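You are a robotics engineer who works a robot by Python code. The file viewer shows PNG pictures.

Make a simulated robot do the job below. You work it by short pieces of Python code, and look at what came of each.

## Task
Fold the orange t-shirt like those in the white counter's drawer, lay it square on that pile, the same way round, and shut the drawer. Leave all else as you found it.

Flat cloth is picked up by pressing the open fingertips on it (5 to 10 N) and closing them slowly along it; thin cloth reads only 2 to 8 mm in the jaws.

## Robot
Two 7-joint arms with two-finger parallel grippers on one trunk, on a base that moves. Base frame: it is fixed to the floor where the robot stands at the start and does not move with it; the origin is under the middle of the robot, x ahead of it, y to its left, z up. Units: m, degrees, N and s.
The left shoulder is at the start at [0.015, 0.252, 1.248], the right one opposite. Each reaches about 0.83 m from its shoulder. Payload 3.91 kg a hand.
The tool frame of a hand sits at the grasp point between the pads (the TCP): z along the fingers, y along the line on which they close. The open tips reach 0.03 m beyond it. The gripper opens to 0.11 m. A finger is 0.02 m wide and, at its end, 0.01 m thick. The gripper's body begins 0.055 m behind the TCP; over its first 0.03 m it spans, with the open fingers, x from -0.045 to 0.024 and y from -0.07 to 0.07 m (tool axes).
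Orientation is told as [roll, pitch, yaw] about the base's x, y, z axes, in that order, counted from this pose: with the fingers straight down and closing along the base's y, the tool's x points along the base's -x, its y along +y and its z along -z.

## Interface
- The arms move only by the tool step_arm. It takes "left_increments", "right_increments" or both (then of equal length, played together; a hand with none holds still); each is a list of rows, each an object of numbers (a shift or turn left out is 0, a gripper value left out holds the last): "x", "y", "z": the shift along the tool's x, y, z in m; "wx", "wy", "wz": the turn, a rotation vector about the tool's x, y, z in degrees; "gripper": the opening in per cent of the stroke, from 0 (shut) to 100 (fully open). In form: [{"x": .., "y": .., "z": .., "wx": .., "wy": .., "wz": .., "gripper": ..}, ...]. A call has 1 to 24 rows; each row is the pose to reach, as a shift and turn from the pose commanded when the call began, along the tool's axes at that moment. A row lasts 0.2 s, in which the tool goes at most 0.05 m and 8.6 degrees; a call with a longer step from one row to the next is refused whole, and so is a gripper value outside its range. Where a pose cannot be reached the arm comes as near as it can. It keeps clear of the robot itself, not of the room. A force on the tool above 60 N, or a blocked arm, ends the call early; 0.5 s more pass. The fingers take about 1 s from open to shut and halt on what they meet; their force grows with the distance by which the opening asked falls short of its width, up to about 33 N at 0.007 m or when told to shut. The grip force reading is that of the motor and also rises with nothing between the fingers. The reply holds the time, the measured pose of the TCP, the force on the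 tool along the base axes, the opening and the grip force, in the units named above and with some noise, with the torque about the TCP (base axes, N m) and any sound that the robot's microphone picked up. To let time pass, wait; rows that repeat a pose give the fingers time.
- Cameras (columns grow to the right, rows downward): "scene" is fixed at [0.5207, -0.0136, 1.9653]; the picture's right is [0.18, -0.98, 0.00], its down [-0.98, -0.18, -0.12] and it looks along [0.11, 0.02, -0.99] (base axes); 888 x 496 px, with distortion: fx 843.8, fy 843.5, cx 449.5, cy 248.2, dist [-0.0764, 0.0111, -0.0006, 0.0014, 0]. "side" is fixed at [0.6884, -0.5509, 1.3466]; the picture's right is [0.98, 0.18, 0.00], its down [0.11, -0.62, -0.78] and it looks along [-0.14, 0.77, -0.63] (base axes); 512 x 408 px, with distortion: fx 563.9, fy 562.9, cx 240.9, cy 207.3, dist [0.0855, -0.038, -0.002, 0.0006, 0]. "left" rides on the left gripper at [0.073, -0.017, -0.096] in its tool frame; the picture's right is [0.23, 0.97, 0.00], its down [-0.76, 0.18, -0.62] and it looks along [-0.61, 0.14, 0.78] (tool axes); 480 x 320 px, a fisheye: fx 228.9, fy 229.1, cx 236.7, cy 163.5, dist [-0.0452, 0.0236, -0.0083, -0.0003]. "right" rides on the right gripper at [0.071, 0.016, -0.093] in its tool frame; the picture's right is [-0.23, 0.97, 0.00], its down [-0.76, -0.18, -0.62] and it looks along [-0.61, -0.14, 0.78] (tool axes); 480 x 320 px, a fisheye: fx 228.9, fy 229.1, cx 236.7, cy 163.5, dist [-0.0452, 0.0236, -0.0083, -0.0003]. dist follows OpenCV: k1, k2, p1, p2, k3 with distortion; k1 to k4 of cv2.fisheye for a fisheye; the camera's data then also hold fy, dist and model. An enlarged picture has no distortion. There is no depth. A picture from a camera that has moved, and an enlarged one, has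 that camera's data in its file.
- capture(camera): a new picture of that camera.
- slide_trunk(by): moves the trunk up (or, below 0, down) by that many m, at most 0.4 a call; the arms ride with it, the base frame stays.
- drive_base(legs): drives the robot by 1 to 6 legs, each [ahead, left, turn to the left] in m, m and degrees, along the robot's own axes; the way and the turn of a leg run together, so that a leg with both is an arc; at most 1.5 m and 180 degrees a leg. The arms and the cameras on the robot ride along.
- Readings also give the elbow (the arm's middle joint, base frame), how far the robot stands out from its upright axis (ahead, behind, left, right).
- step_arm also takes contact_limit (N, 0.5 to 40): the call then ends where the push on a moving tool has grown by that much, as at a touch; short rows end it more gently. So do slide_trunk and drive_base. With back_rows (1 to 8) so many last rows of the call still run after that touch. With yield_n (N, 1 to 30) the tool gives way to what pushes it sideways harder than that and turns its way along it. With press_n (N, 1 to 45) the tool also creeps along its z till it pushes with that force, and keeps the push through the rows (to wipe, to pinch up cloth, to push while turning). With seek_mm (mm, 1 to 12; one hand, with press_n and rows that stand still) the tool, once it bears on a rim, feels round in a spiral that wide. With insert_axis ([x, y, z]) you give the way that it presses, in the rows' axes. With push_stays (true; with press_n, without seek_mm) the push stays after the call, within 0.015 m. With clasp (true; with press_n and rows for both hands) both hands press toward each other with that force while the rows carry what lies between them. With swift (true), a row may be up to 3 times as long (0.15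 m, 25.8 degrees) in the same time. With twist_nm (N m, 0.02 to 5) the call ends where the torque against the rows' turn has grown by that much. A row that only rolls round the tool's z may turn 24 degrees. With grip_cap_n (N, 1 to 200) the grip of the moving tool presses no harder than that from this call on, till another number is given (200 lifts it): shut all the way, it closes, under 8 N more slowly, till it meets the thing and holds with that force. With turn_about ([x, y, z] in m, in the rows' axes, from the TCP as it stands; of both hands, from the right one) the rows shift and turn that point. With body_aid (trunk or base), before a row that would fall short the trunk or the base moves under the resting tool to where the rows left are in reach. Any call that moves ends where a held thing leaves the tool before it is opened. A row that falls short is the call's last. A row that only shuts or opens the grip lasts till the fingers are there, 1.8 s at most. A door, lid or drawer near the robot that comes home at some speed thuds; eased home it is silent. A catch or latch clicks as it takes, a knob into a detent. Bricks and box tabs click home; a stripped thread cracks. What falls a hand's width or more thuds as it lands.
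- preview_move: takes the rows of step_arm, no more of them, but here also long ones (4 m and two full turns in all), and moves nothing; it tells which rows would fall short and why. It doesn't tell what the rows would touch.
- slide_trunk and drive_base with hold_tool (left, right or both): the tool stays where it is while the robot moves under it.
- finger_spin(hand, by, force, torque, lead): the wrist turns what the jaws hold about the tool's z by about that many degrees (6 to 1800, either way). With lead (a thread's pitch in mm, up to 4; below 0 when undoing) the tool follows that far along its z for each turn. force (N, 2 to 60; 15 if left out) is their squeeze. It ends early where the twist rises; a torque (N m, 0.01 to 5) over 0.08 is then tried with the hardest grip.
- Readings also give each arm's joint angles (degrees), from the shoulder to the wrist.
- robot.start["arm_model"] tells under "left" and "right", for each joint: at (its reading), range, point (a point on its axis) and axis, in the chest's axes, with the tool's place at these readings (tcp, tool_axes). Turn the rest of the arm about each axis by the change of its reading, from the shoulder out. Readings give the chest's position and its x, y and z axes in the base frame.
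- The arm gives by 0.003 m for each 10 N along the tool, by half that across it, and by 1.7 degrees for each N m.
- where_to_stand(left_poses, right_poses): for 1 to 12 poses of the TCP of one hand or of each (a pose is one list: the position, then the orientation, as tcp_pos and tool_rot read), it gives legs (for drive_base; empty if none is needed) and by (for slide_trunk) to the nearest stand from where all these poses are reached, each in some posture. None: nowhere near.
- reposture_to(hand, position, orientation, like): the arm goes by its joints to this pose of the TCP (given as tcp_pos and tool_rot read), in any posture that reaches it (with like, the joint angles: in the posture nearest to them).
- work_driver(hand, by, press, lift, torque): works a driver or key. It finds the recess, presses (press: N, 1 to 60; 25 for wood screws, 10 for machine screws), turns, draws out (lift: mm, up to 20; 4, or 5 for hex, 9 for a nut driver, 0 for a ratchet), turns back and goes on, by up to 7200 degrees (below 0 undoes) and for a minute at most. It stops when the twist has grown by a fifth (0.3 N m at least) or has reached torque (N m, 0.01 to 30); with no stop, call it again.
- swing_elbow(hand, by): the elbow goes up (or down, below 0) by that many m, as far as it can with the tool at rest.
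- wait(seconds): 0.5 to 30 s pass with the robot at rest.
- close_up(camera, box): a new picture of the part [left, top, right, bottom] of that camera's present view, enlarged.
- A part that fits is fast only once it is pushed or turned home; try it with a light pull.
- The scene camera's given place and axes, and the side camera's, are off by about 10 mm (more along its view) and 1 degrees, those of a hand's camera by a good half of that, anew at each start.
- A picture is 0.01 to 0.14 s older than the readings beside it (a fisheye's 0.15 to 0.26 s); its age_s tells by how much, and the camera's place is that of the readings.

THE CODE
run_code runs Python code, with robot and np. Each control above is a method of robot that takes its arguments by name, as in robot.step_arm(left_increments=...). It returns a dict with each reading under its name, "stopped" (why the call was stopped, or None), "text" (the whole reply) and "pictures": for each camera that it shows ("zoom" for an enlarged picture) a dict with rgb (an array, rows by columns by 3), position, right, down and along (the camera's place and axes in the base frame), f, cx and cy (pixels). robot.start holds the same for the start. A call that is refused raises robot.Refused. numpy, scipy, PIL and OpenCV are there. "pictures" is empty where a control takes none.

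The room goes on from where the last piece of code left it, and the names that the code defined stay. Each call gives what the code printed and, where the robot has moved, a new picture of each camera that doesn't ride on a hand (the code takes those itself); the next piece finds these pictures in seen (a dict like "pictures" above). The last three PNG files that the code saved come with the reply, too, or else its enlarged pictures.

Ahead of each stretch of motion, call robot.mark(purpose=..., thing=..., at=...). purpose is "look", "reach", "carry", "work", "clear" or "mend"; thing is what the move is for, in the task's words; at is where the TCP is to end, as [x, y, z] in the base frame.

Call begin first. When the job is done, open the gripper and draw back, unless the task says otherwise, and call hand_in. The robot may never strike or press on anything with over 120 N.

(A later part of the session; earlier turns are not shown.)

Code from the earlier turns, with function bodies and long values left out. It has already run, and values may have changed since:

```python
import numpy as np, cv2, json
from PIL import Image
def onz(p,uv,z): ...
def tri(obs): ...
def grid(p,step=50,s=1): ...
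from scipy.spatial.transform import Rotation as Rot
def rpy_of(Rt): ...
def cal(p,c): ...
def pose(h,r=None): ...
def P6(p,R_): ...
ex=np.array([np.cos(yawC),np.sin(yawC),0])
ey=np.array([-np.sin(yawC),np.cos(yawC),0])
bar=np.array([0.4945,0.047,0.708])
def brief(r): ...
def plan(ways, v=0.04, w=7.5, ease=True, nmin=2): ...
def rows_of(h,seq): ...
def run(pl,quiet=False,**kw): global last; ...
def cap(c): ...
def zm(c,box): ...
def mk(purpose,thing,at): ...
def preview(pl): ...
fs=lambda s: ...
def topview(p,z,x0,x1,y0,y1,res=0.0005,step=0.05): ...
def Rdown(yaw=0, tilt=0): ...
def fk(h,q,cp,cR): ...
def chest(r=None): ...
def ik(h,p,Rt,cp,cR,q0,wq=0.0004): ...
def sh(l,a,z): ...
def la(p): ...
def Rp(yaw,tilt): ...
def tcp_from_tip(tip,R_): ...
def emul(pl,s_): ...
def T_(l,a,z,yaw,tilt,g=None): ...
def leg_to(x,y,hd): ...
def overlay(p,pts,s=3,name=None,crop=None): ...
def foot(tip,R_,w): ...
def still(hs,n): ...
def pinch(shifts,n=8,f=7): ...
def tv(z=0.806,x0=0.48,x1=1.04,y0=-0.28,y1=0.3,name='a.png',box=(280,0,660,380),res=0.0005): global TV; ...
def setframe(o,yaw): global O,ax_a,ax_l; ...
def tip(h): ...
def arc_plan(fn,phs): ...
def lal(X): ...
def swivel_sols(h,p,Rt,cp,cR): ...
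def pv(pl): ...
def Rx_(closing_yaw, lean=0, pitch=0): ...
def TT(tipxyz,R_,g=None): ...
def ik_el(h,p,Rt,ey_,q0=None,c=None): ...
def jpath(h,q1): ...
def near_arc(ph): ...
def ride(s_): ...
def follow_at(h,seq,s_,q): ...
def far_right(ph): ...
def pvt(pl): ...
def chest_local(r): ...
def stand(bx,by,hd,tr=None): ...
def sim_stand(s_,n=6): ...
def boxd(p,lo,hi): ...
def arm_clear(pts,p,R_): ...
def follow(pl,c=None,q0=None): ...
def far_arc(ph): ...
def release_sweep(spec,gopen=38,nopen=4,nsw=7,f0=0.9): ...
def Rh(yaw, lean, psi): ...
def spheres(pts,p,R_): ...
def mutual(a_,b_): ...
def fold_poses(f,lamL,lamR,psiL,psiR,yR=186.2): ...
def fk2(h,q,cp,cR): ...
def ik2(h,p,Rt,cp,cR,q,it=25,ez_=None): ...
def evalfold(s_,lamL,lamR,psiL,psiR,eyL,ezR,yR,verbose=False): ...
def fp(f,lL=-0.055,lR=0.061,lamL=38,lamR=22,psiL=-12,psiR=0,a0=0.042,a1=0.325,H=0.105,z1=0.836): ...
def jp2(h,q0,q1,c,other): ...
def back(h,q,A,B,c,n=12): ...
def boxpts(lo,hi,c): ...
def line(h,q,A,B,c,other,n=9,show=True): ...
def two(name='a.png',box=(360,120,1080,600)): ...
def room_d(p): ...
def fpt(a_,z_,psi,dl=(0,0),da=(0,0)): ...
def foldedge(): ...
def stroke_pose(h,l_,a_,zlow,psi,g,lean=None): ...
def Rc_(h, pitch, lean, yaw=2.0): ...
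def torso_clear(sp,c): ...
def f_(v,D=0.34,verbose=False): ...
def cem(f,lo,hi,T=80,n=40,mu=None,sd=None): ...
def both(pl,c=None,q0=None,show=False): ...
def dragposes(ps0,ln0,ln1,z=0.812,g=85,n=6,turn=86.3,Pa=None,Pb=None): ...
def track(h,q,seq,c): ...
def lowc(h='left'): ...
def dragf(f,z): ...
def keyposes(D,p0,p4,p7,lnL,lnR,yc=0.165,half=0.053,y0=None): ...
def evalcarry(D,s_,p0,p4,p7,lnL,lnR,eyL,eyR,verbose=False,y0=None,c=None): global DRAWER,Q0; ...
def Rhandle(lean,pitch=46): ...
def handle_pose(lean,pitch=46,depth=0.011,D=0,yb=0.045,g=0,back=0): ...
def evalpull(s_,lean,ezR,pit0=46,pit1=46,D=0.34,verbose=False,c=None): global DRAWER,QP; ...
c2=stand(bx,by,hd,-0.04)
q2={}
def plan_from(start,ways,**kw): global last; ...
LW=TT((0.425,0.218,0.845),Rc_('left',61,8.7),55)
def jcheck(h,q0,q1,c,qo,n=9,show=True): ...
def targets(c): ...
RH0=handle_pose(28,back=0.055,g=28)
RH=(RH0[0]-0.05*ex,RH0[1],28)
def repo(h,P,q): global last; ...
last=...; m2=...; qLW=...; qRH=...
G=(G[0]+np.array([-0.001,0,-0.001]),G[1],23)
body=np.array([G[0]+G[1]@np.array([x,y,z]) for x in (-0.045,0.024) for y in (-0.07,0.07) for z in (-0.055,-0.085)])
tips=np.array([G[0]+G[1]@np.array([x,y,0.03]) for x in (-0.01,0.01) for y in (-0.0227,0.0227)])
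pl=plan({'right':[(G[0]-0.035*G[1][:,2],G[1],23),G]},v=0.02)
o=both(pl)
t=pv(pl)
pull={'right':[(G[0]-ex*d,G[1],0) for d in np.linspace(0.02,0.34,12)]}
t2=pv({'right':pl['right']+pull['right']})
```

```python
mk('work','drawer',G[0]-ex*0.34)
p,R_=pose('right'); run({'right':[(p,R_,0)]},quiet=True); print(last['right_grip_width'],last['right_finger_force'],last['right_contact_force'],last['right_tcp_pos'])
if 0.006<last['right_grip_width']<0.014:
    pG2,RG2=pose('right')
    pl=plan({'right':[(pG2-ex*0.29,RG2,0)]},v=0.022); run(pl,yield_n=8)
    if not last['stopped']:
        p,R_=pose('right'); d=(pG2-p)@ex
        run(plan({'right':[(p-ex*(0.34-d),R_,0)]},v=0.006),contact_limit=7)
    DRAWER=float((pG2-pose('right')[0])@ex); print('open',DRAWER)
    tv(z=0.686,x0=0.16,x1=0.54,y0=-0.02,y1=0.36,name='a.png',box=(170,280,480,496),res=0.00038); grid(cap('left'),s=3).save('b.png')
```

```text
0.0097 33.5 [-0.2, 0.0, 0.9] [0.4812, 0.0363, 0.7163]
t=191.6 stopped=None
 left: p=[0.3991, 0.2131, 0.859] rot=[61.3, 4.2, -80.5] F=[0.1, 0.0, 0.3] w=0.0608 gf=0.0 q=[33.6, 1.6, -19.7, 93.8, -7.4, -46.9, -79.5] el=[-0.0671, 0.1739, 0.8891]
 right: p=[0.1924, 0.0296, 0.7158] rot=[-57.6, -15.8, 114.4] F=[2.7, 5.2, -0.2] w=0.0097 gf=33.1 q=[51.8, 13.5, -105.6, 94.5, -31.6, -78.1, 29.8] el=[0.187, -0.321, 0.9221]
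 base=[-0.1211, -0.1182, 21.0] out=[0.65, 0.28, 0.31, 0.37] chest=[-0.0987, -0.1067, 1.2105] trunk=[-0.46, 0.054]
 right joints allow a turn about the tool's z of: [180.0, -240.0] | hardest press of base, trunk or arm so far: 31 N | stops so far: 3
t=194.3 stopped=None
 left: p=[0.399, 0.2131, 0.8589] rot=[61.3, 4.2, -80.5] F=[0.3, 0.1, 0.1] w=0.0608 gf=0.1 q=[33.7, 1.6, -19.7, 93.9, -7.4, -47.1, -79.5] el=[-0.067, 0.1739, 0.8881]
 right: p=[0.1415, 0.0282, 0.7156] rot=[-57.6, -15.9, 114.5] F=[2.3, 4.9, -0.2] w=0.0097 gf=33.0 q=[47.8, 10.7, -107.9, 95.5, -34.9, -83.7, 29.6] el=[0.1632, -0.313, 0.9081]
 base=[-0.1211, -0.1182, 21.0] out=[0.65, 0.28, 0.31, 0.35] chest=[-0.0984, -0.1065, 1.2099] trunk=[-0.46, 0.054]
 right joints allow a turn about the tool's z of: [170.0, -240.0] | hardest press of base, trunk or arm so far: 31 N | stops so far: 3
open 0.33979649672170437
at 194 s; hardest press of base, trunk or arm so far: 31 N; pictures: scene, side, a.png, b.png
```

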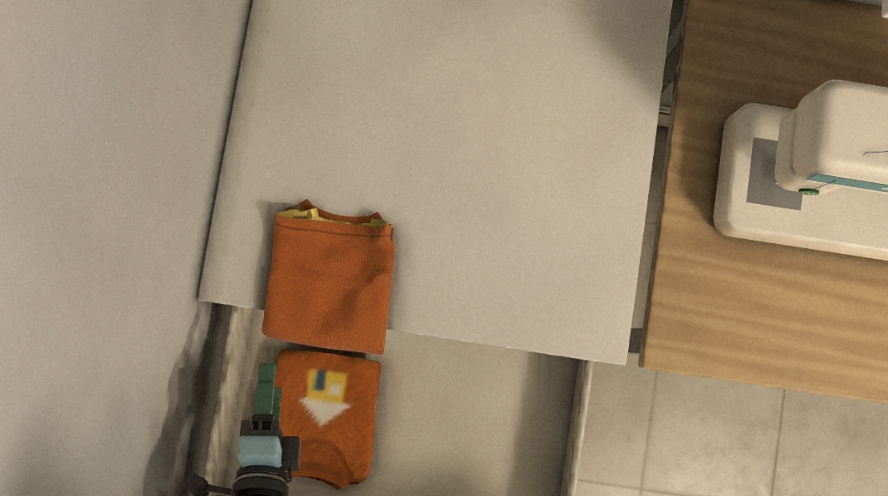

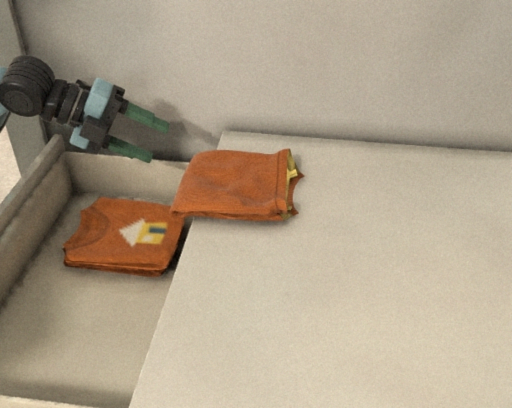

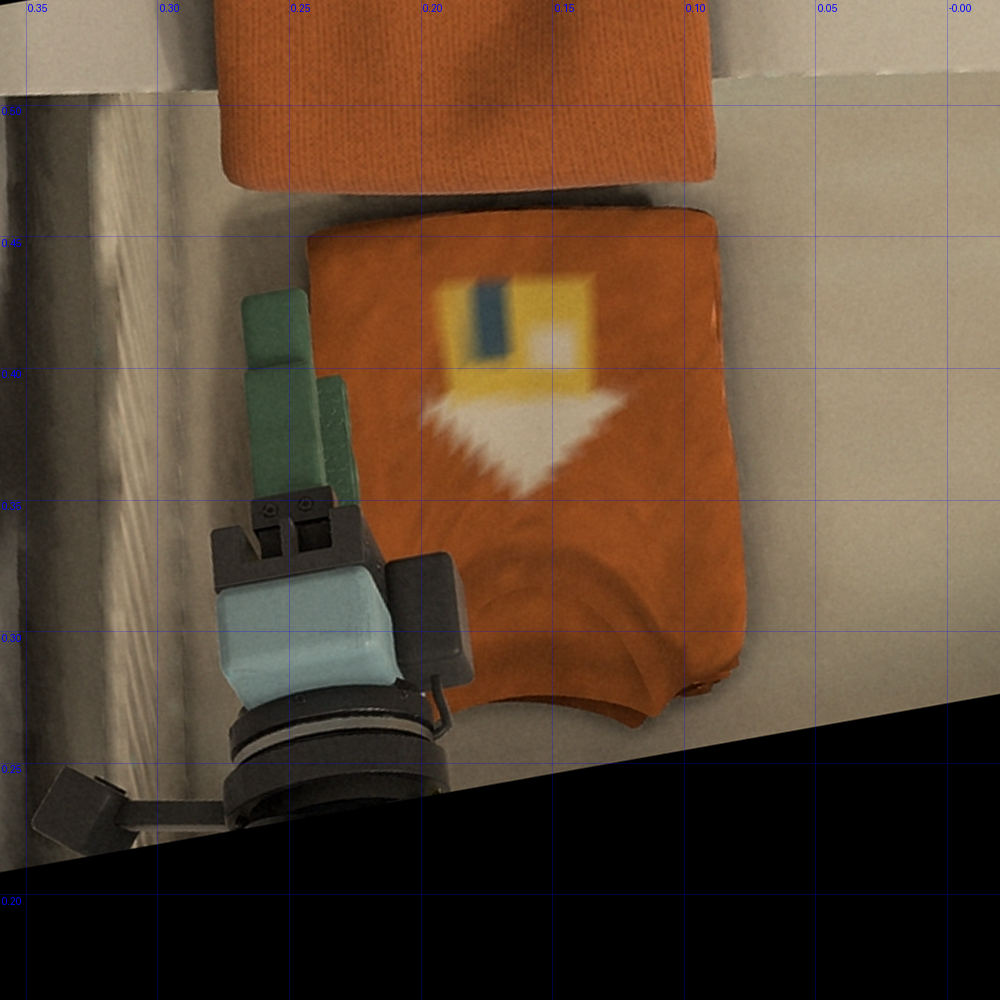

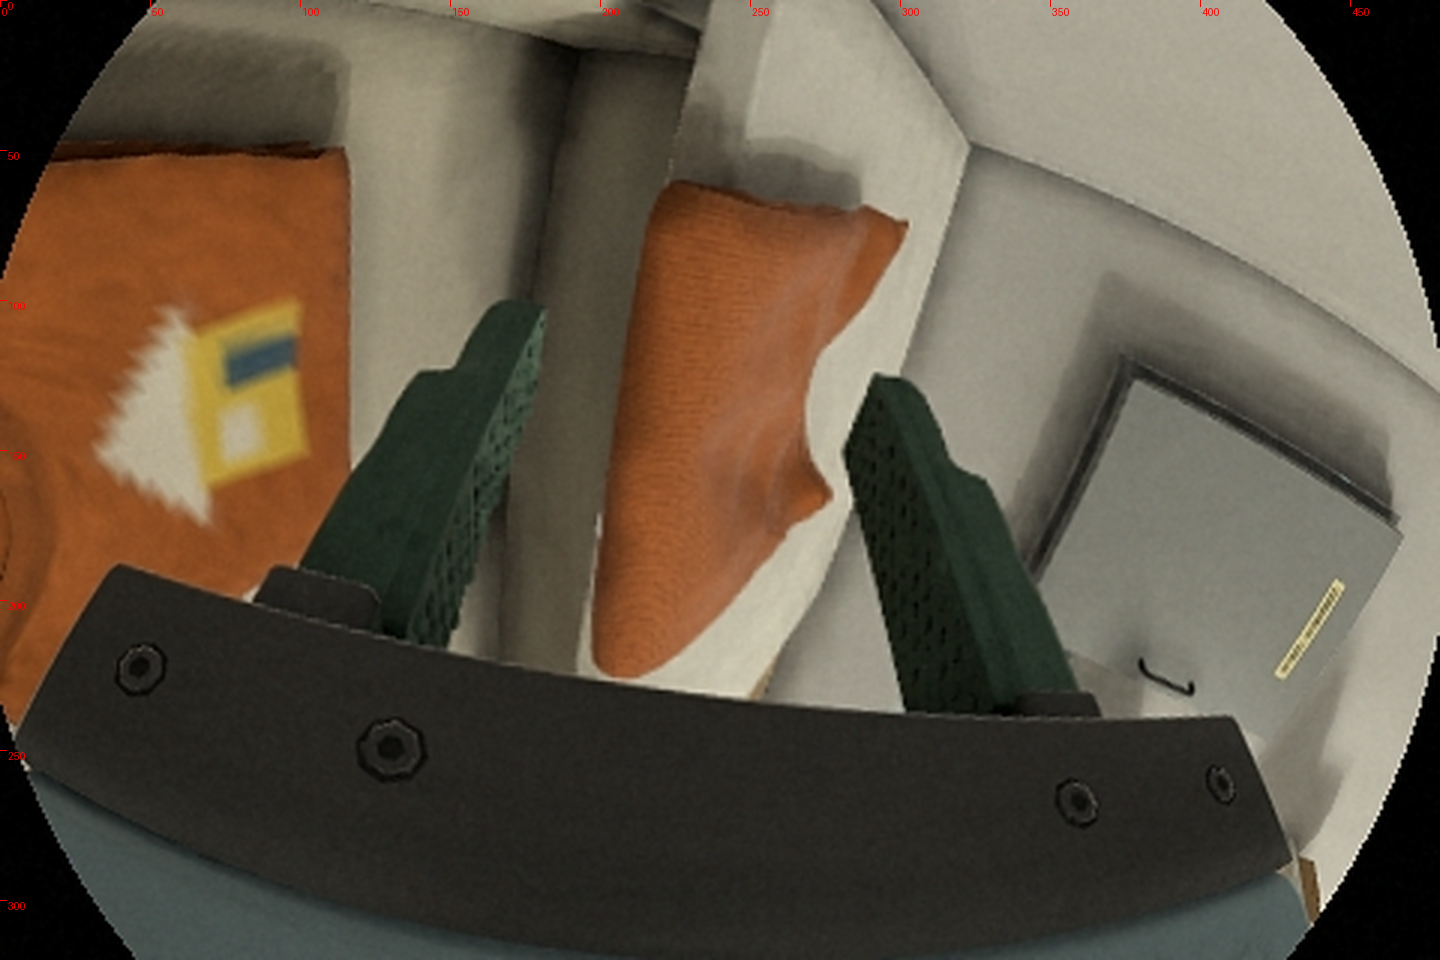

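```python
Zs=zm('side',(40,170,220,300)); Zc=zm('scene',(250,330,420,496)); grid(Zs,s=2).save('a.png'); grid(Zc,s=2).save('b.png')
p,R_=pose('right'); lnL,lnR=8.7,30
A0,B0=keyposes(0.34,61,29,22,lnL,lnR)[0]
way=[(p-R_[:,2]*0.024,R_,24),(p-R_[:,2]*0.026+[0.0,0,0.06],R_,30),TT((0.19,0.05,0.84),Rc_('right',56,29),40),TT((0.33,0.095,0.855),Rc_('right',60,30),52),TT((0.425,0.11,0.845),Rc_('right',61,30),55)]
pl=plan({'right':way},v=0.035); o=both(pl,show=True); print(pv(pl))
KP=keyposes(0.34,61,29,22,lnL,lnR)
o2=both({'left':[k[0] for k in KP],'right':[k[1] for k in KP]},q0={'left':last['left_joint angles'],'right':o['right'][-1,:7]},show=True)
```

```text
right q6 -97..-61 q4 91..119 q2 min 11 elbow y -0.322..-0.306 z min 0.906 clear (np.float64(0.051), 'drawerfront#12') at row 0 err 0.0000 end q [ 72.  17. -90.  91. -13. -61.  13.]
mutual/torsoL/torsoR [0.044 0.079 0.015] [12  0  2] rows 13
[[  46.92   11.47 -108.8    98.31  -36.03  -86.08   28.99    0.16   -0.32    0.91]
 [  49.35   12.87 -107.1   111.93  -33.76  -94.6    21.01    0.17   -0.32    0.91]
 [  55.1    13.72 -102.46  119.36  -28.33  -96.47   14.58    0.2    -0.31    0.93]
 [  61.07   15.49  -97.41  115.99  -22.32  -89.21   13.06    0.23   -0.31    0.96]
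 [  66.07   16.76  -93.75  108.83  -17.72  -79.78   12.67    0.26   -0.31    0.98]
 [  70.06   17.43  -91.33   99.51  -14.26  -69.38   12.74    0.27   -0.31    1.  ]
 [  72.3    17.02  -90.23   90.57  -12.67  -60.79   13.19    0.28   -0.31    1.01]]
ok
left q6 -102..-35 q4 53..126 q2 min -7 elbow y 0.167..0.186 z min 0.877 clear (np.float64(0.041), 'wall#10') at row 4 err 0.0000 end q [ 58.  -7. -19.  53.  -3. -70. -86.]
right q6 -79..-37 q4 64..113 q2 min 12 elbow y -0.309..-0.272 z min 1.012 clear (np.float64(0.041), 'counter#12') at row 8 err 0.0000 end q [ 79.  12. -91.  64.  48. -37. -10.]
mutual/torsoL/torsoR [0.041 0.079 0.132] [8 4 4] rows 9
[[  45.32   -3.91  -19.05   69.24  -10.71  -35.37  -76.93    0.      0.17    0.92]
 [  54.22   -5.13  -18.54   78.31   -4.18  -64.76  -83.82    0.04    0.18    0.95]
 [  63.59   -6.5   -17.1    83.55   -1.6   -88.43  -86.92    0.08    0.18    0.99]
 [  47.89   -1.29  -17.81  106.88   -1.14 -100.53  -88.21    0.01    0.19    0.93]
 [  26.1     6.06  -16.98  126.1    -0.6  -102.06  -88.67   -0.12    0.18    0.88]
 [  33.66    2.75  -18.6   108.77   -1.67  -94.9   -88.24   -0.07    0.18    0.89]
 [  42.36   -1.12  -19.55   85.82   -2.54  -82.96  -87.26   -0.02    0.18    0.91]
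 [  51.59   -4.78  -19.71   62.78   -2.79  -73.33  -86.48    0.03    0.17    0.94]
 [  58.23   -6.92  -19.34   52.78   -2.56  -70.29  -86.17    0.06    0.17    0.97]]
[[ 73.52  14.02 -89.46  71.95 -13.41 -45.29  16.05   0.28  -0.29   1.01]
 [ 85.59  19.14 -87.58  84.29  17.37 -51.41   3.     0.32  -0.3    1.08]
 [ 94.29  21.01 -82.35  91.32  38.43 -60.68  -3.58   0.33  -0.31   1.13]
 [ 87.83  19.62 -84.62 105.82  31.44 -70.87   9.72   0.32  -0.31   1.09]
 [ 76.47  13.18 -91.48 113.43  19.19 -79.44  22.55   0.29  -0.28   1.02]
 [ 76.89  16.99 -90.39 102.93  23.54 -65.89  16.59   0.29  -0.3    1.03]
 [ 76.7   16.85 -90.72  86.3   29.2  -50.64   8.35   0.29  -0.3    1.03]
 [ 76.39  13.27 -91.5   69.13  40.65 -38.78  -2.98   0.29  -0.28   1.02]
 [ 78.68  12.38 -91.23  63.83  47.94 -36.7   -9.97   0.29  -0.27   1.04]]
at 194 s; hardest press of base, trunk or arm so far: 31 N; pictures: scene, side, a.png, b.png
```

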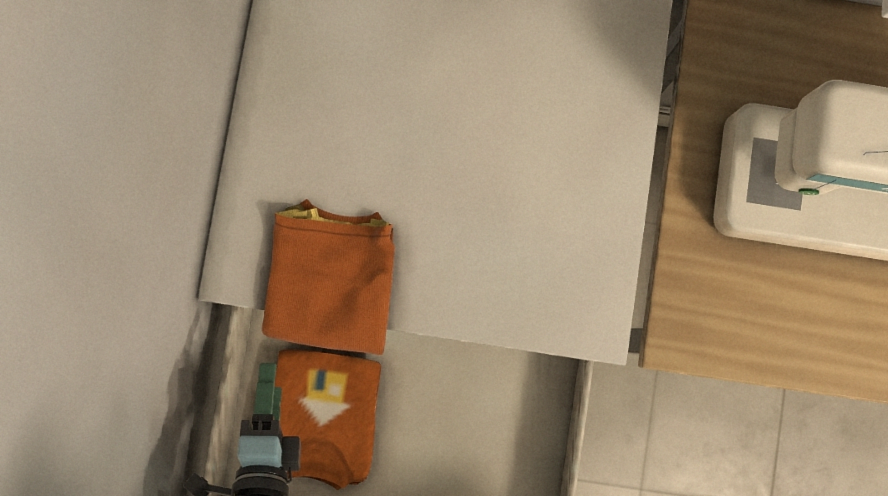

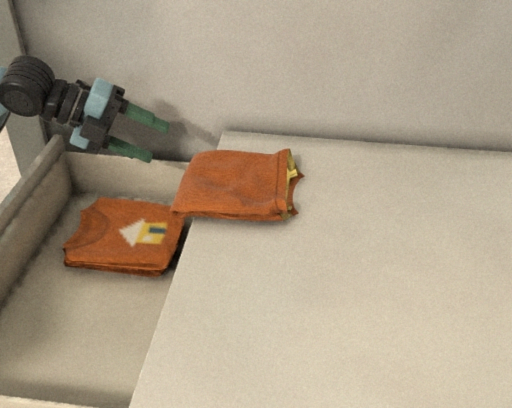

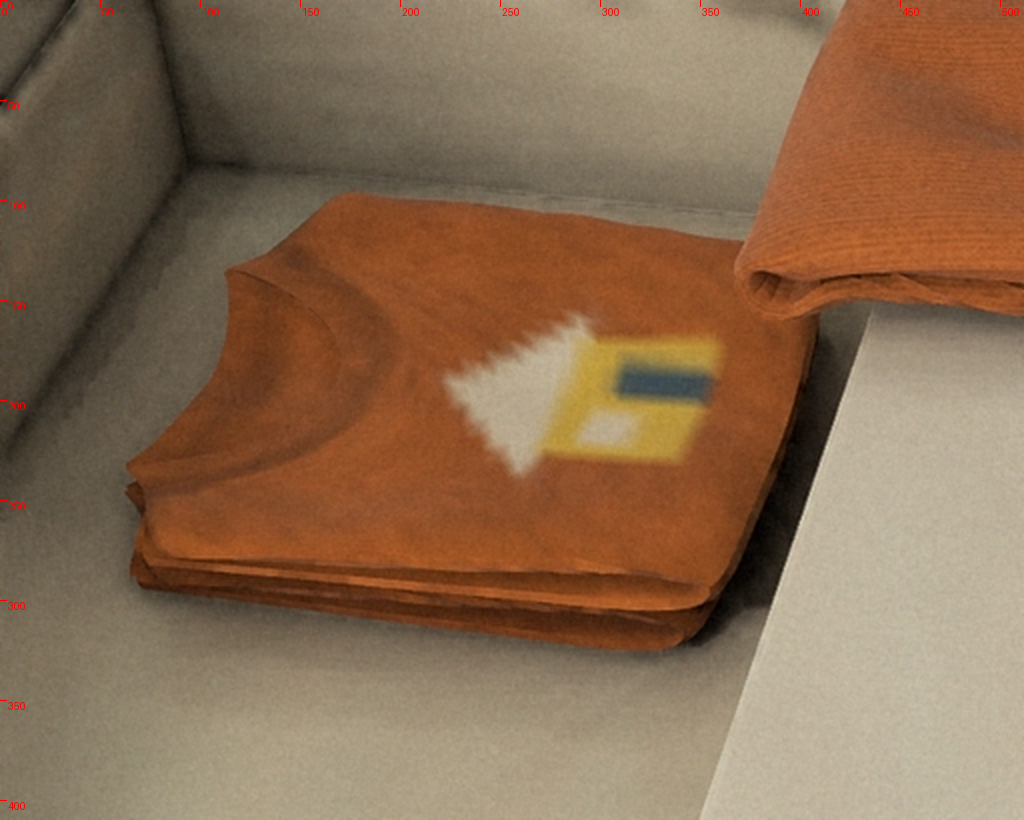

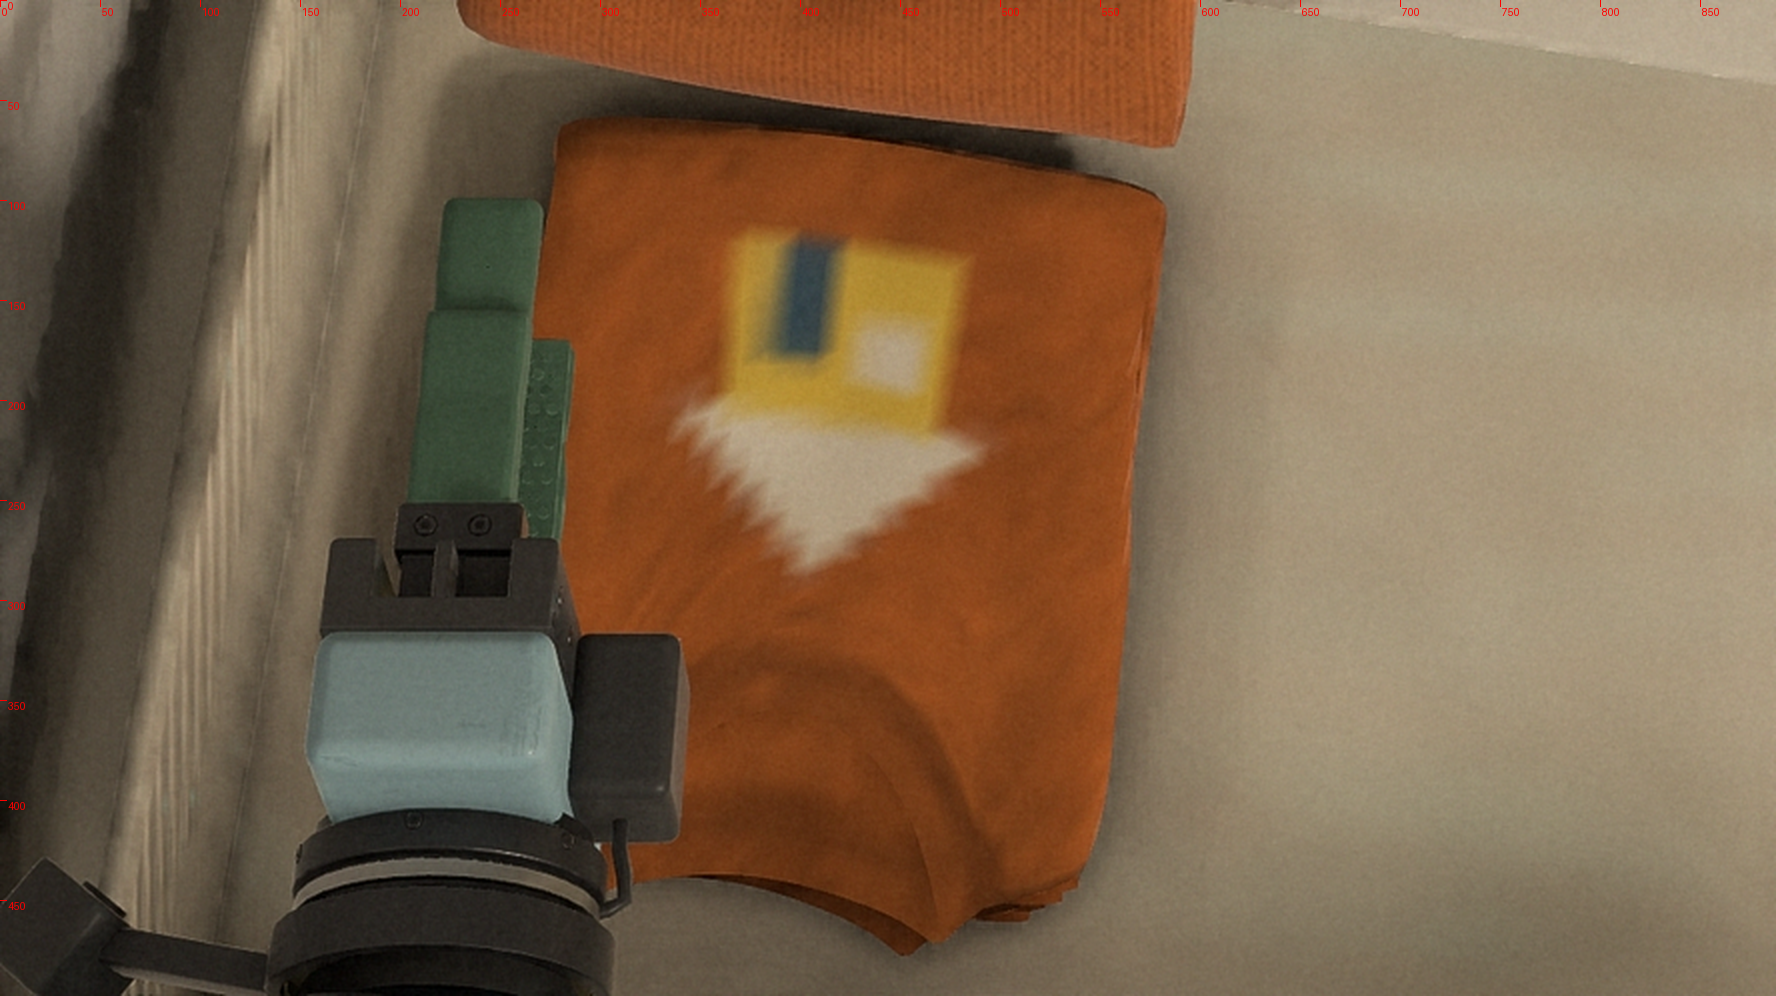

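```python
print(tri([(Zs,(63,233)),(Zc,(468,471))]),tri([(Zs,(355,294)),(Zc,(581,101))]),tri([(Zs,(221,189)),(Zc,(403,288))]))
print(onz(Zs,[(114,135),(172,97),(78,275),(300,108)],0.684).round(3).tolist(), onz(Zc,[(282,64),(430,67),(545,430)],0.684).round(3).tolist())
p,R_=pose('right')
def clampR(back,g,dz=0): R1=Rc_('right',61,30); return TT(np.array([0.500,0.113,0.806+dz])-np.array([1,0.035,-0.3])*back,R1,g)
def clampL(back,g,dz=0): R1=Rc_('left',61,8.7); return TT(np.array([0.497,0.214,0.804+dz])-np.array([1,0.035,-0.3])*back,R1,g)
t0=tip('right')-R_[:,2]*0.022
way=[TT(t0,R_,24),TT(t0+[0.002,0,0.055],Rc_('right',46,28),26),TT((0.185,0.05,0.825),Rc_('right',44,28),36),TT((0.32,0.095,0.85),Rc_('right',55,30),50),clampR(0.05,52,0.008)]
Lp=pose('left'); wl=[(*Lp,55)]*4+[clampL(0.05,52,0.008)]
pl=plan({'right':way,'left':wl},v=0.035); o=both(pl); t=pv(pl); print(t)
if o['ok'] and t=='ok':
    mk('clear','drawer handle',way[0][0]); run({'right':[(p,R_,24)]},quiet=True); print(last['right_grip_width'],last['right_contact_force'])
    pl=plan({'right':way,'left':wl},v=0.035)
    mk('reach','orange t-shirt (folded edge)',way[-1][0]); run(pl)
    two(box=(200,40,1240,700)); grid(zm('side',(100,110,280,250)),s=2).save('b.png')
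```

```text
(array([0.2685, 0.1124, 0.6823]), array([0.0016, 0.0016])) (array([0.4585, 0.0895, 0.6865]), array([0.0009, 0.0009])) (array([0.3524, 0.1605, 0.6896]), array([0.0017, 0.0017]))
[[0.265, 0.206, 0.684], [0.288, 0.251, 0.684], [0.295, 0.078, 0.684], [0.375, 0.255, 0.684]] [[0.449, 0.243, 0.684], [0.461, 0.168, 0.684], [0.294, 0.077, 0.684]]
right q6 -93..-55 q4 84..121 q2 min 11 elbow y -0.331..-0.301 z min 0.906 clear (np.float64(0.05), 'drawerfront#12') at row 0 err 0.0000 end q [ 72.  16. -90.  84. -13. -55.  14.]
left q6 -47..-43 q4 86..94 q2 min -1 elbow y 0.167..0.175 z min 0.888 clear (np.float64(0.049), 'wall#10') at row 0 err 0.0000 end q [ 36.  -1. -20.  86. -10. -43. -78.]
mutual/torsoL/torsoR [0.036 0.077 0.032] [13 13  2] rows 14
ok
0.0266 [-0.3, -0.5, -0.2]
t=198.6 stopped=None
 left: p=[0.4217, 0.2064, 0.8415] rot=[61.4, 4.2, -80.5] F=[0.5, 0.1, 0.3] w=0.058 gf=0.1 q=[36.5, -0.7, -20.0, 86.0, -9.5, -42.6, -78.2] el=[-0.0479, 0.1671, 0.894]
 right: p=[0.4273, 0.0936, 0.8416] rot=[-64.1, -14.4, 118.6] F=[-0.7, -0.1, 0.0] w=0.0565 gf=0.0 q=[71.9, 16.4, -89.4, 84.4, -13.2, -55.1, 14.2] el=[0.2759, -0.303, 1.0061]
 base=[-0.1211, -0.1182, 21.0] out=[0.66, 0.28, 0.31, 0.38] chest=[-0.0987, -0.107, 1.21] trunk=[-0.46, 0.055]
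 left joints allow a turn about the tool's z of: [210.0, -30.0] | right joints allow a turn about the tool's z of: [170.0, -240.0] | hardest press of base, trunk or arm so far: 31 N | stops so far: 3
at 199 s; hardest press of base, trunk or arm so far: 31 N; pictures: scene, side, b.png
```

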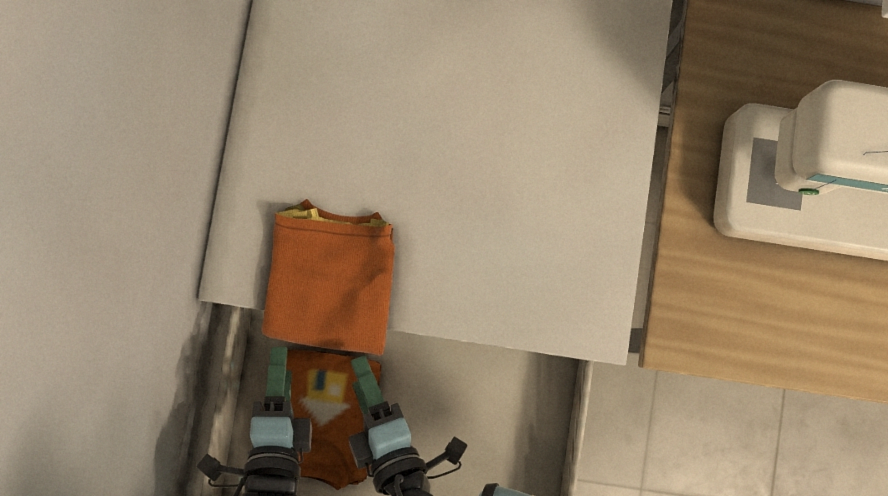

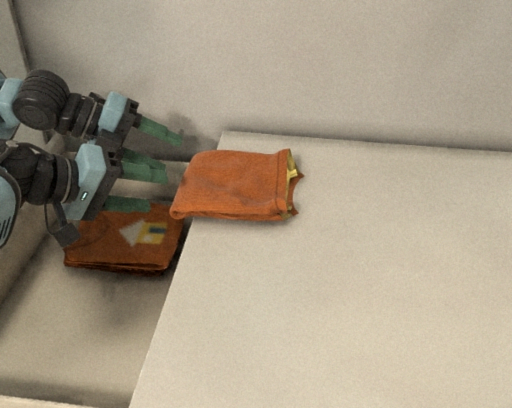

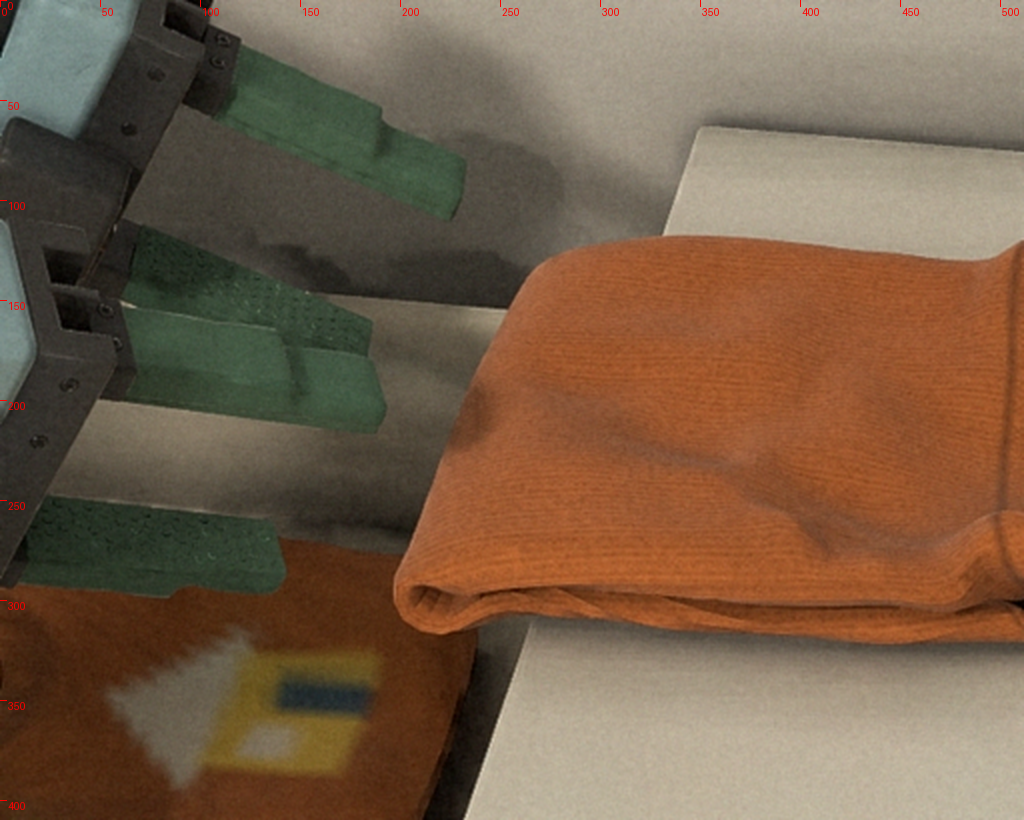

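```python
CR=TT((0.502,0.113,0.809),Rc_('right',61,30),60); CL=TT((0.500,0.218,0.807),Rc_('left',61,8.7),60)
bk=np.array([0.028,0.001,-0.002])
pl=plan({'left':[(CL[0]-bk,CL[1],60),CL],'right':[(CR[0]-bk,CR[1],60),CR]},v=0.014); o=both(pl); t=pv(pl); print(t)
if o['ok'] and t=='ok':
    mk('reach','orange t-shirt (folded edge)',CL[0]); run(pl)
    two('c.png',box=(200,40,1240,700)); grid(zm('side',(100,110,280,250)),s=2).save('d.png')
```

```text
left q6 -41..-34 q4 68..84 q2 min -4 elbow y 0.166..0.168 z min 0.896 clear (np.float64(0.051), 'wall#10') at row 4 err 0.0000 end q [ 46.  -4. -19.  68. -11. -34. -77.]
right q6 -54..-44 q4 70..83 q2 min 13 elbow y -0.301..-0.285 z min 1.004 clear (np.float64(0.063), 'counter#10') at row 5 err 0.0000 end q [ 73.  13. -89.  70. -14. -44.  16.]
mutual/torsoL/torsoR [0.038 0.079 0.175] [0 0 5] rows 6
ok
t=200.3 stopped=None
 left: p=[0.4736, 0.2128, 0.8215] rot=[61.3, 4.3, -80.0] F=[-0.2, -0.1, 0.6] w=0.0652 gf=0.1 q=[45.5, -4.0, -19.2, 67.9, -11.8, -34.4, -75.7] el=[0.0019, 0.1659, 0.9201]
 right: p=[0.4796, 0.0976, 0.8218] rot=[-64.6, -14.2, 118.7] F=[-0.6, -0.2, -0.3] w=0.0655 gf=0.1 q=[72.5, 13.3, -88.0, 70.3, -14.4, -44.2, 15.6] el=[0.2749, -0.2852, 1.008]
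 base=[-0.1211, -0.1182, 21.0] out=[0.72, 0.28, 0.31, 0.37] chest=[-0.0987, -0.107, 1.21] trunk=[-0.46, 0.055]
 left joints allow a turn about the tool's z of: [210.0, -30.0] | right joints allow a turn about the tool's z of: [170.0, -240.0] | hardest press of base, trunk or arm so far: 31 N | stops so far: 3
at 200 s; hardest press of base, trunk or arm so far: 31 N; pictures: scene, side, d.png
```

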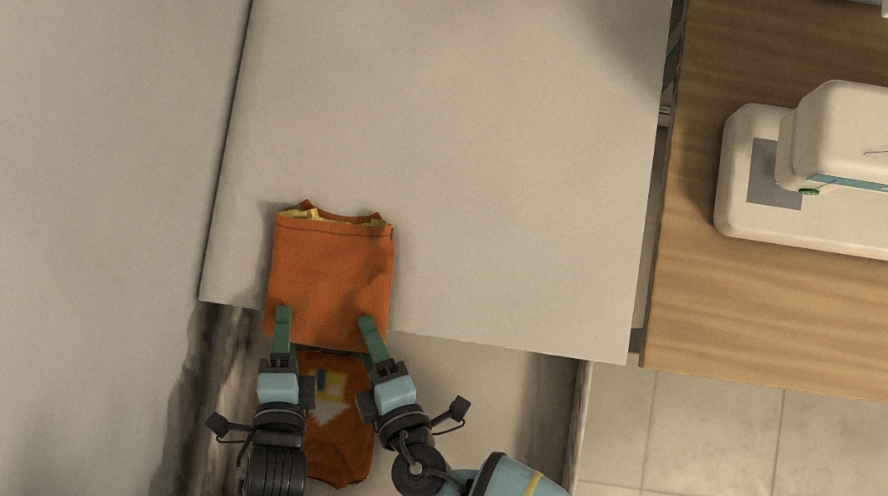

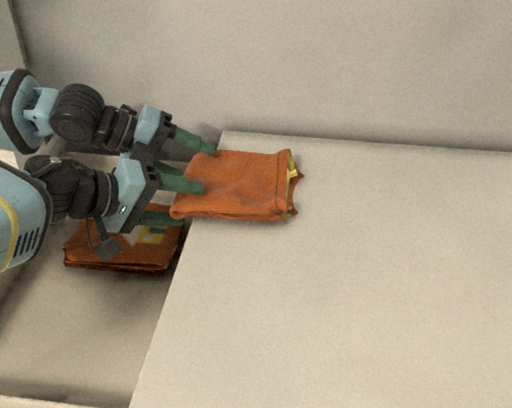

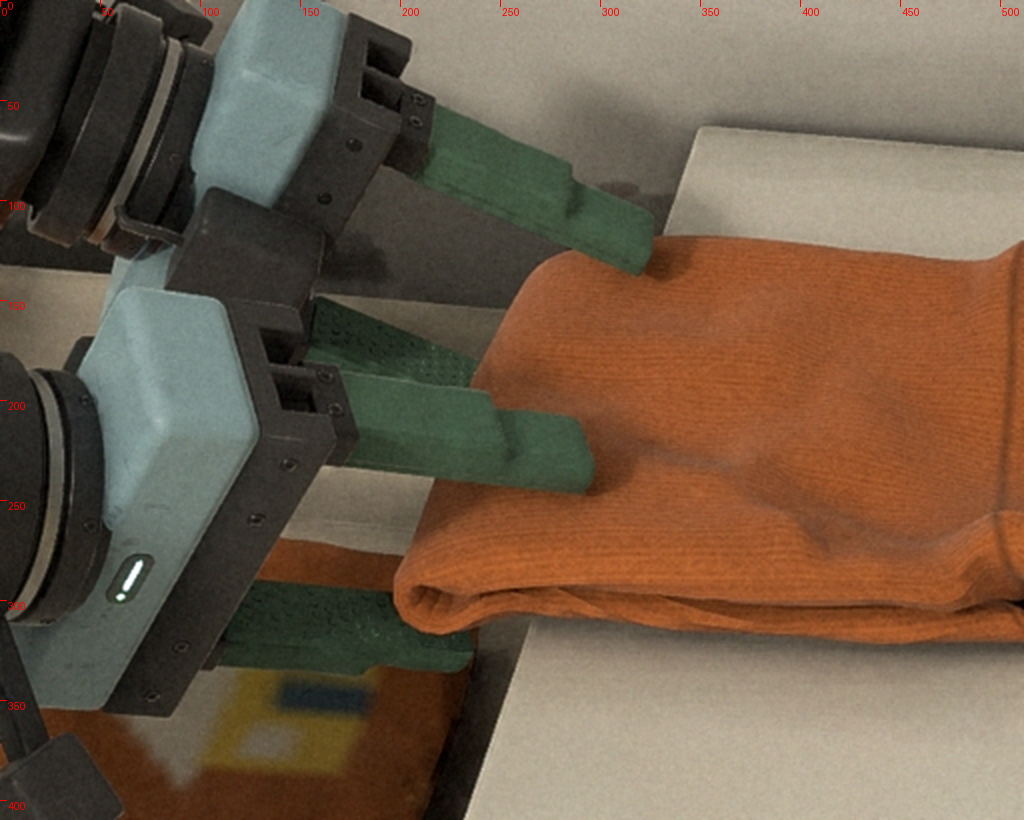

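```python
mk('work','orange t-shirt (clamp the folded edge)',CL[0])
pl={h:[(*pose(h),g) for g in (48,36,24,14,6,0,0)] for h in ('left','right')}
run(pl,grip_cap_n=15)
two('c.png',box=(300,40,1200,640)); grid(zm('side',(100,110,320,280)),s=2).save('d.png')
tv(z=0.815,x0=0.42,x1=0.74,y0=0.02,y1=0.34,name='b.png',box=(210,150,460,400),res=0.00032)
```

```text
t=208.9 stopped=None
 left: p=[0.4734, 0.2124, 0.8229] rot=[61.5, 4.0, -80.0] F=[-1.1, -0.5, 3.5] w=0.0094 gf=14.5 q=[45.5, -3.9, -19.2, 68.1, -11.5, -34.3, -75.6] el=[0.0019, 0.1659, 0.919]
 right: p=[0.4794, 0.0976, 0.8229] rot=[-65.0, -13.9, 118.9] F=[-0.4, 0.0, 2.4] w=0.0086 gf=13.6 q=[72.4, 13.3, -87.9, 70.3, -15.1, -44.2, 15.6] el=[0.2741, -0.285, 1.0071]
 base=[-0.1211, -0.1182, 21.0] out=[0.7, 0.28, 0.31, 0.37] chest=[-0.0993, -0.1076, 1.2099] trunk=[-0.46, 0.055]
 left_mean force: [-0.05, -0.1, 1.09] | right_mean force: [-0.67, 0.0, 0.49] | left joints allow a turn about the tool's z of: [210.0, -30.0] | right joints allow a turn about the tool's z of: [170.0, -240.0] | hardest press of base, trunk or arm so far: 31 N | stops so far: 3
at 209 s; hardest press of base, trunk or arm so far: 31 N; pictures: scene, side, c.png, d.png, b.png
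```

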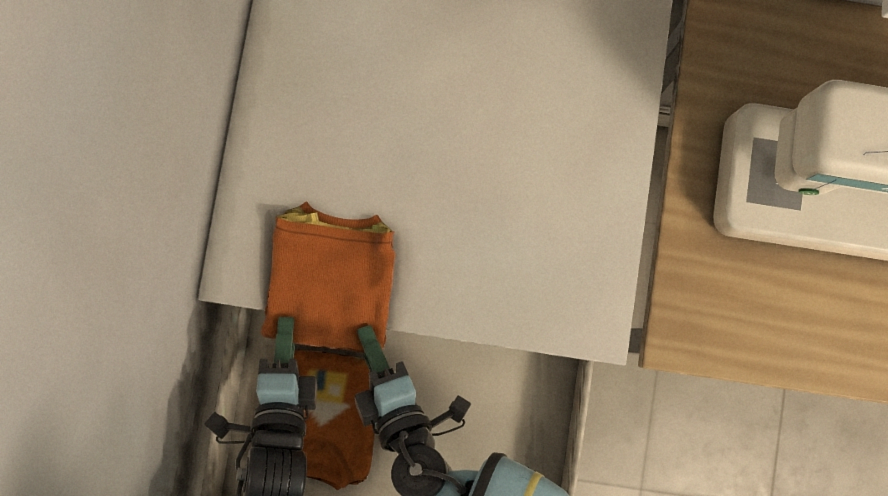

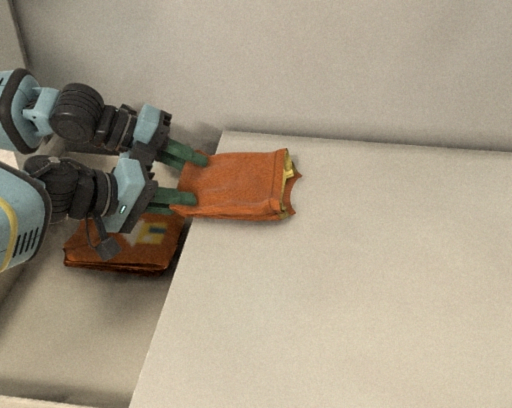

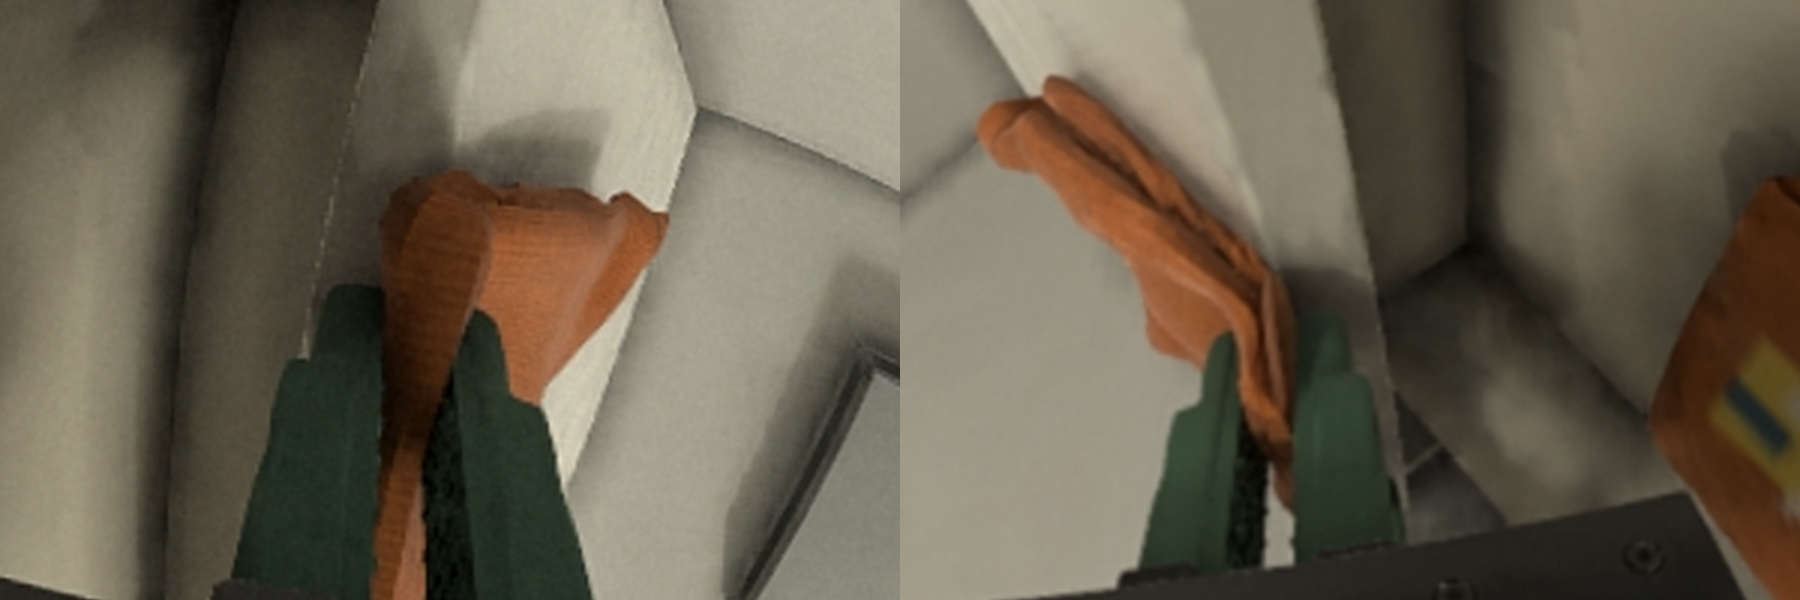

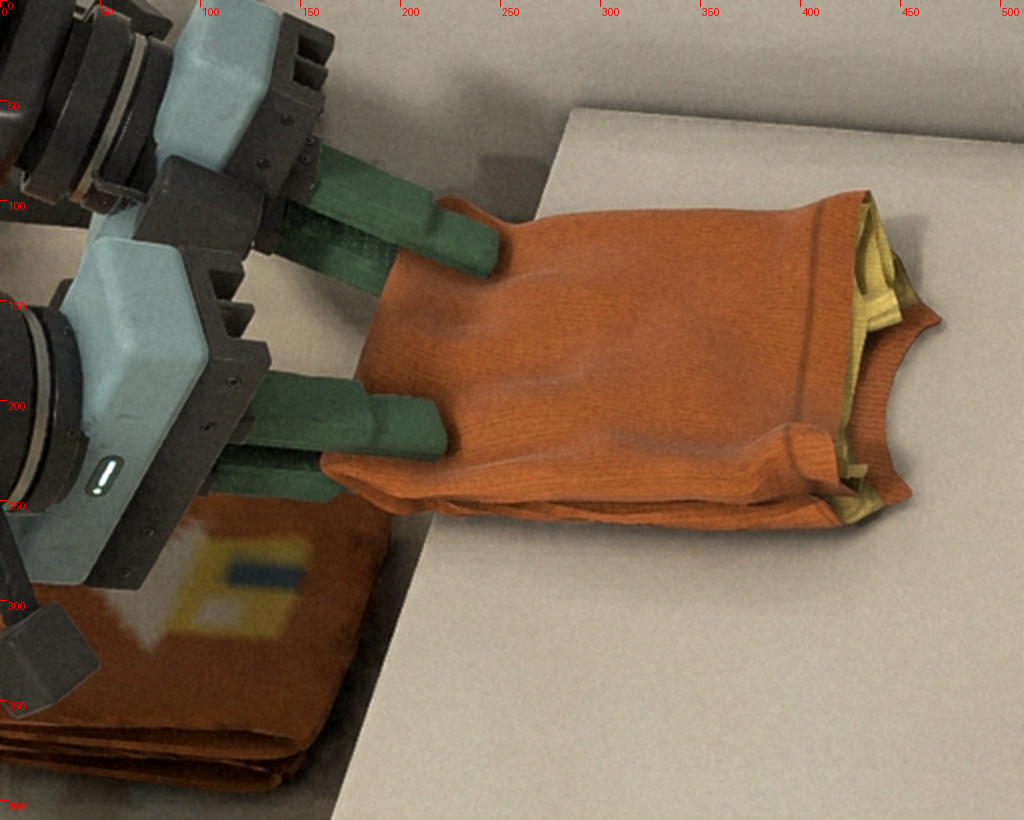

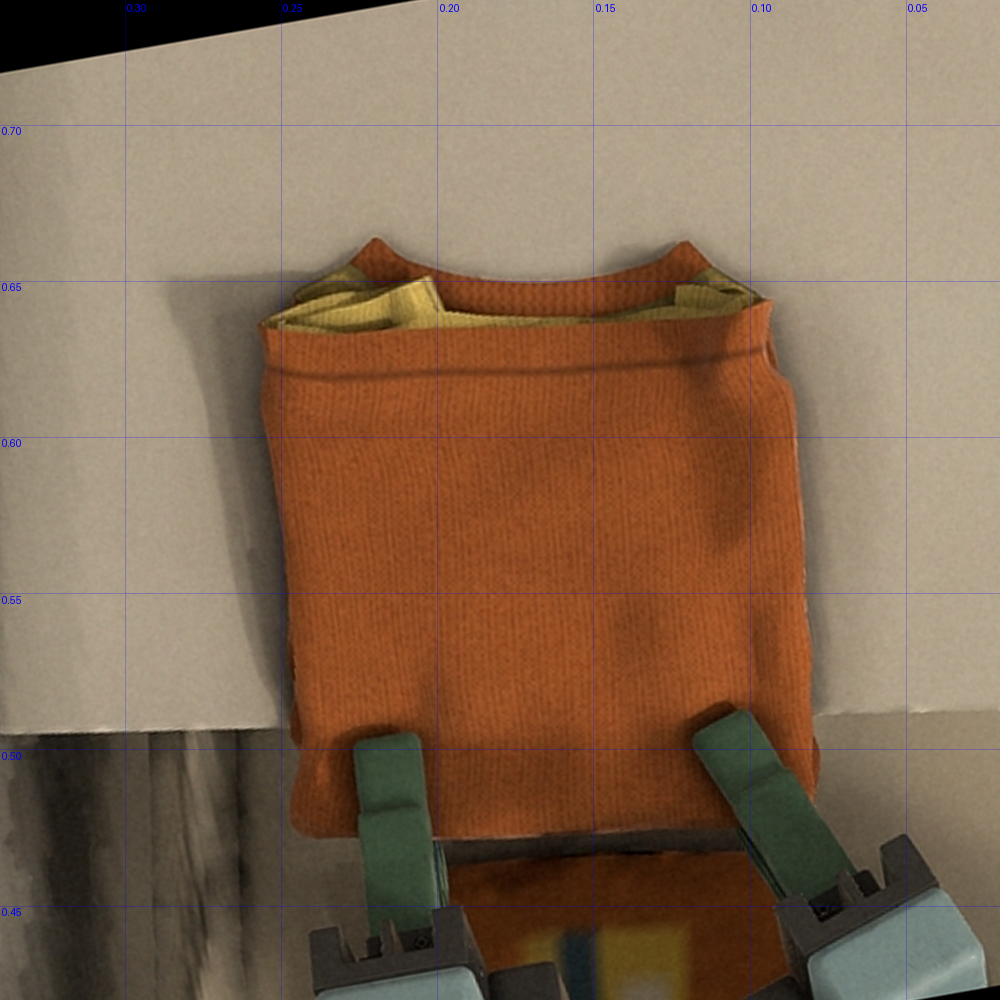

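```python
tL,tR=tip('left'),tip('right'); M0=(tL+tR)/2; print(tL.round(4),tR.round(4),M0.round(4))
RL0,RR0=Rc_('left',61,8.7),Rc_('right',61,30); dL,dR=tL-M0,tR-M0
def carry(x,z,pit,y=None,dyaw=0,g=0):
    y=M0[1]+(x-M0[0])*0.035 if y is None else y
    Q=Rot.from_euler('z',2+dyaw,degrees=True).as_matrix()@Rot.from_euler('y',61-pit,degrees=True).as_matrix()@Rot.from_euler('z',-2,degrees=True).as_matrix()
    M=np.array([x,y,z]); return TT(M+Q@dL,Q@RL0,g),TT(M+Q@dR,Q@RR0,g)
def cplan(K,**kw):
    W=[carry(*k) for k in K]; return plan({'left':[w[0] for w in W],'right':[w[1] for w in W]},**kw)
K=[(0.508,0.86,52),(0.52,0.93,42),(0.51,0.98,36),(0.445,0.978,32,0.166,1),(0.35,0.915,29,0.164,2)]
pl=cplan(K,v=0.02); o=both(pl); t=pv(pl); print(t)
if o['ok'] and t=='ok':
    mk('carry','orange t-shirt (onto the pile)',carry(0.425,0.735,22,0.1675,2)[0][0]); run(pl)
    two('c.png',box=(0,0,1440,960)); Image.open('c.png').resize((1920,640)).save('c.png'); grid(zm('side',(0,60,280,300)),s=2).save('d.png')
```

```text
[0.4992 0.218  0.8086] [0.5017 0.1134 0.8106] [0.5005 0.1657 0.8096]
left q6 -105..-38 q4 69..107 q2 min -8 elbow y 0.168..0.189 z min 0.920 clear (np.float64(0.051), 'wall#10') at row 2 err 0.0000 end q [  46.    0.  -19.  107.   -1. -104.  -86.]
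right q6 -67..-45 q4 72..105 q2 min 14 elbow y -0.310..-0.288 z min 1.014 clear (np.float64(0.067), 'counter#10') at row 0 err 0.0000 end q [ 88.  20. -87. 105.  36. -67.  10.]
mutual/torsoL/torsoR [0.039 0.095 0.177] [0 0 0] rows 20
ok
t=213.4 stopped=None
 left: p=[0.3336, 0.2117, 0.9393] rot=[29.0, 7.7, -82.2] F=[0.1, -0.4, 0.1] w=0.0083 gf=14.8 q=[46.3, 0.3, -19.5, 106.8, -0.8, -104.3, -85.9] el=[-0.002, 0.191, 0.9209]
 right: p=[0.3435, 0.0963, 0.939] rot=[-32.1, -25.8, 109.8] F=[-0.5, 0.4, -0.4] w=0.0076 gf=22.4 q=[88.7, 20.2, -87.6, 104.4, 37.3, -65.7, 9.7] el=[0.3228, -0.308, 1.0931]
 base=[-0.1211, -0.1182, 21.0] out=[0.57, 0.28, 0.31, 0.39] chest=[-0.0988, -0.1072, 1.2099] trunk=[-0.46, 0.055]
 left joints allow a turn about the tool's z of: [170.0, -40.0] | right joints allow a turn about the tool's z of: [210.0, -250.0] | hardest press of base, trunk or arm so far: 31 N | stops so far: 3
at 215 s; hardest press of base, trunk or arm so far: 31 N; pictures: scene, side, c.png, d.png
```

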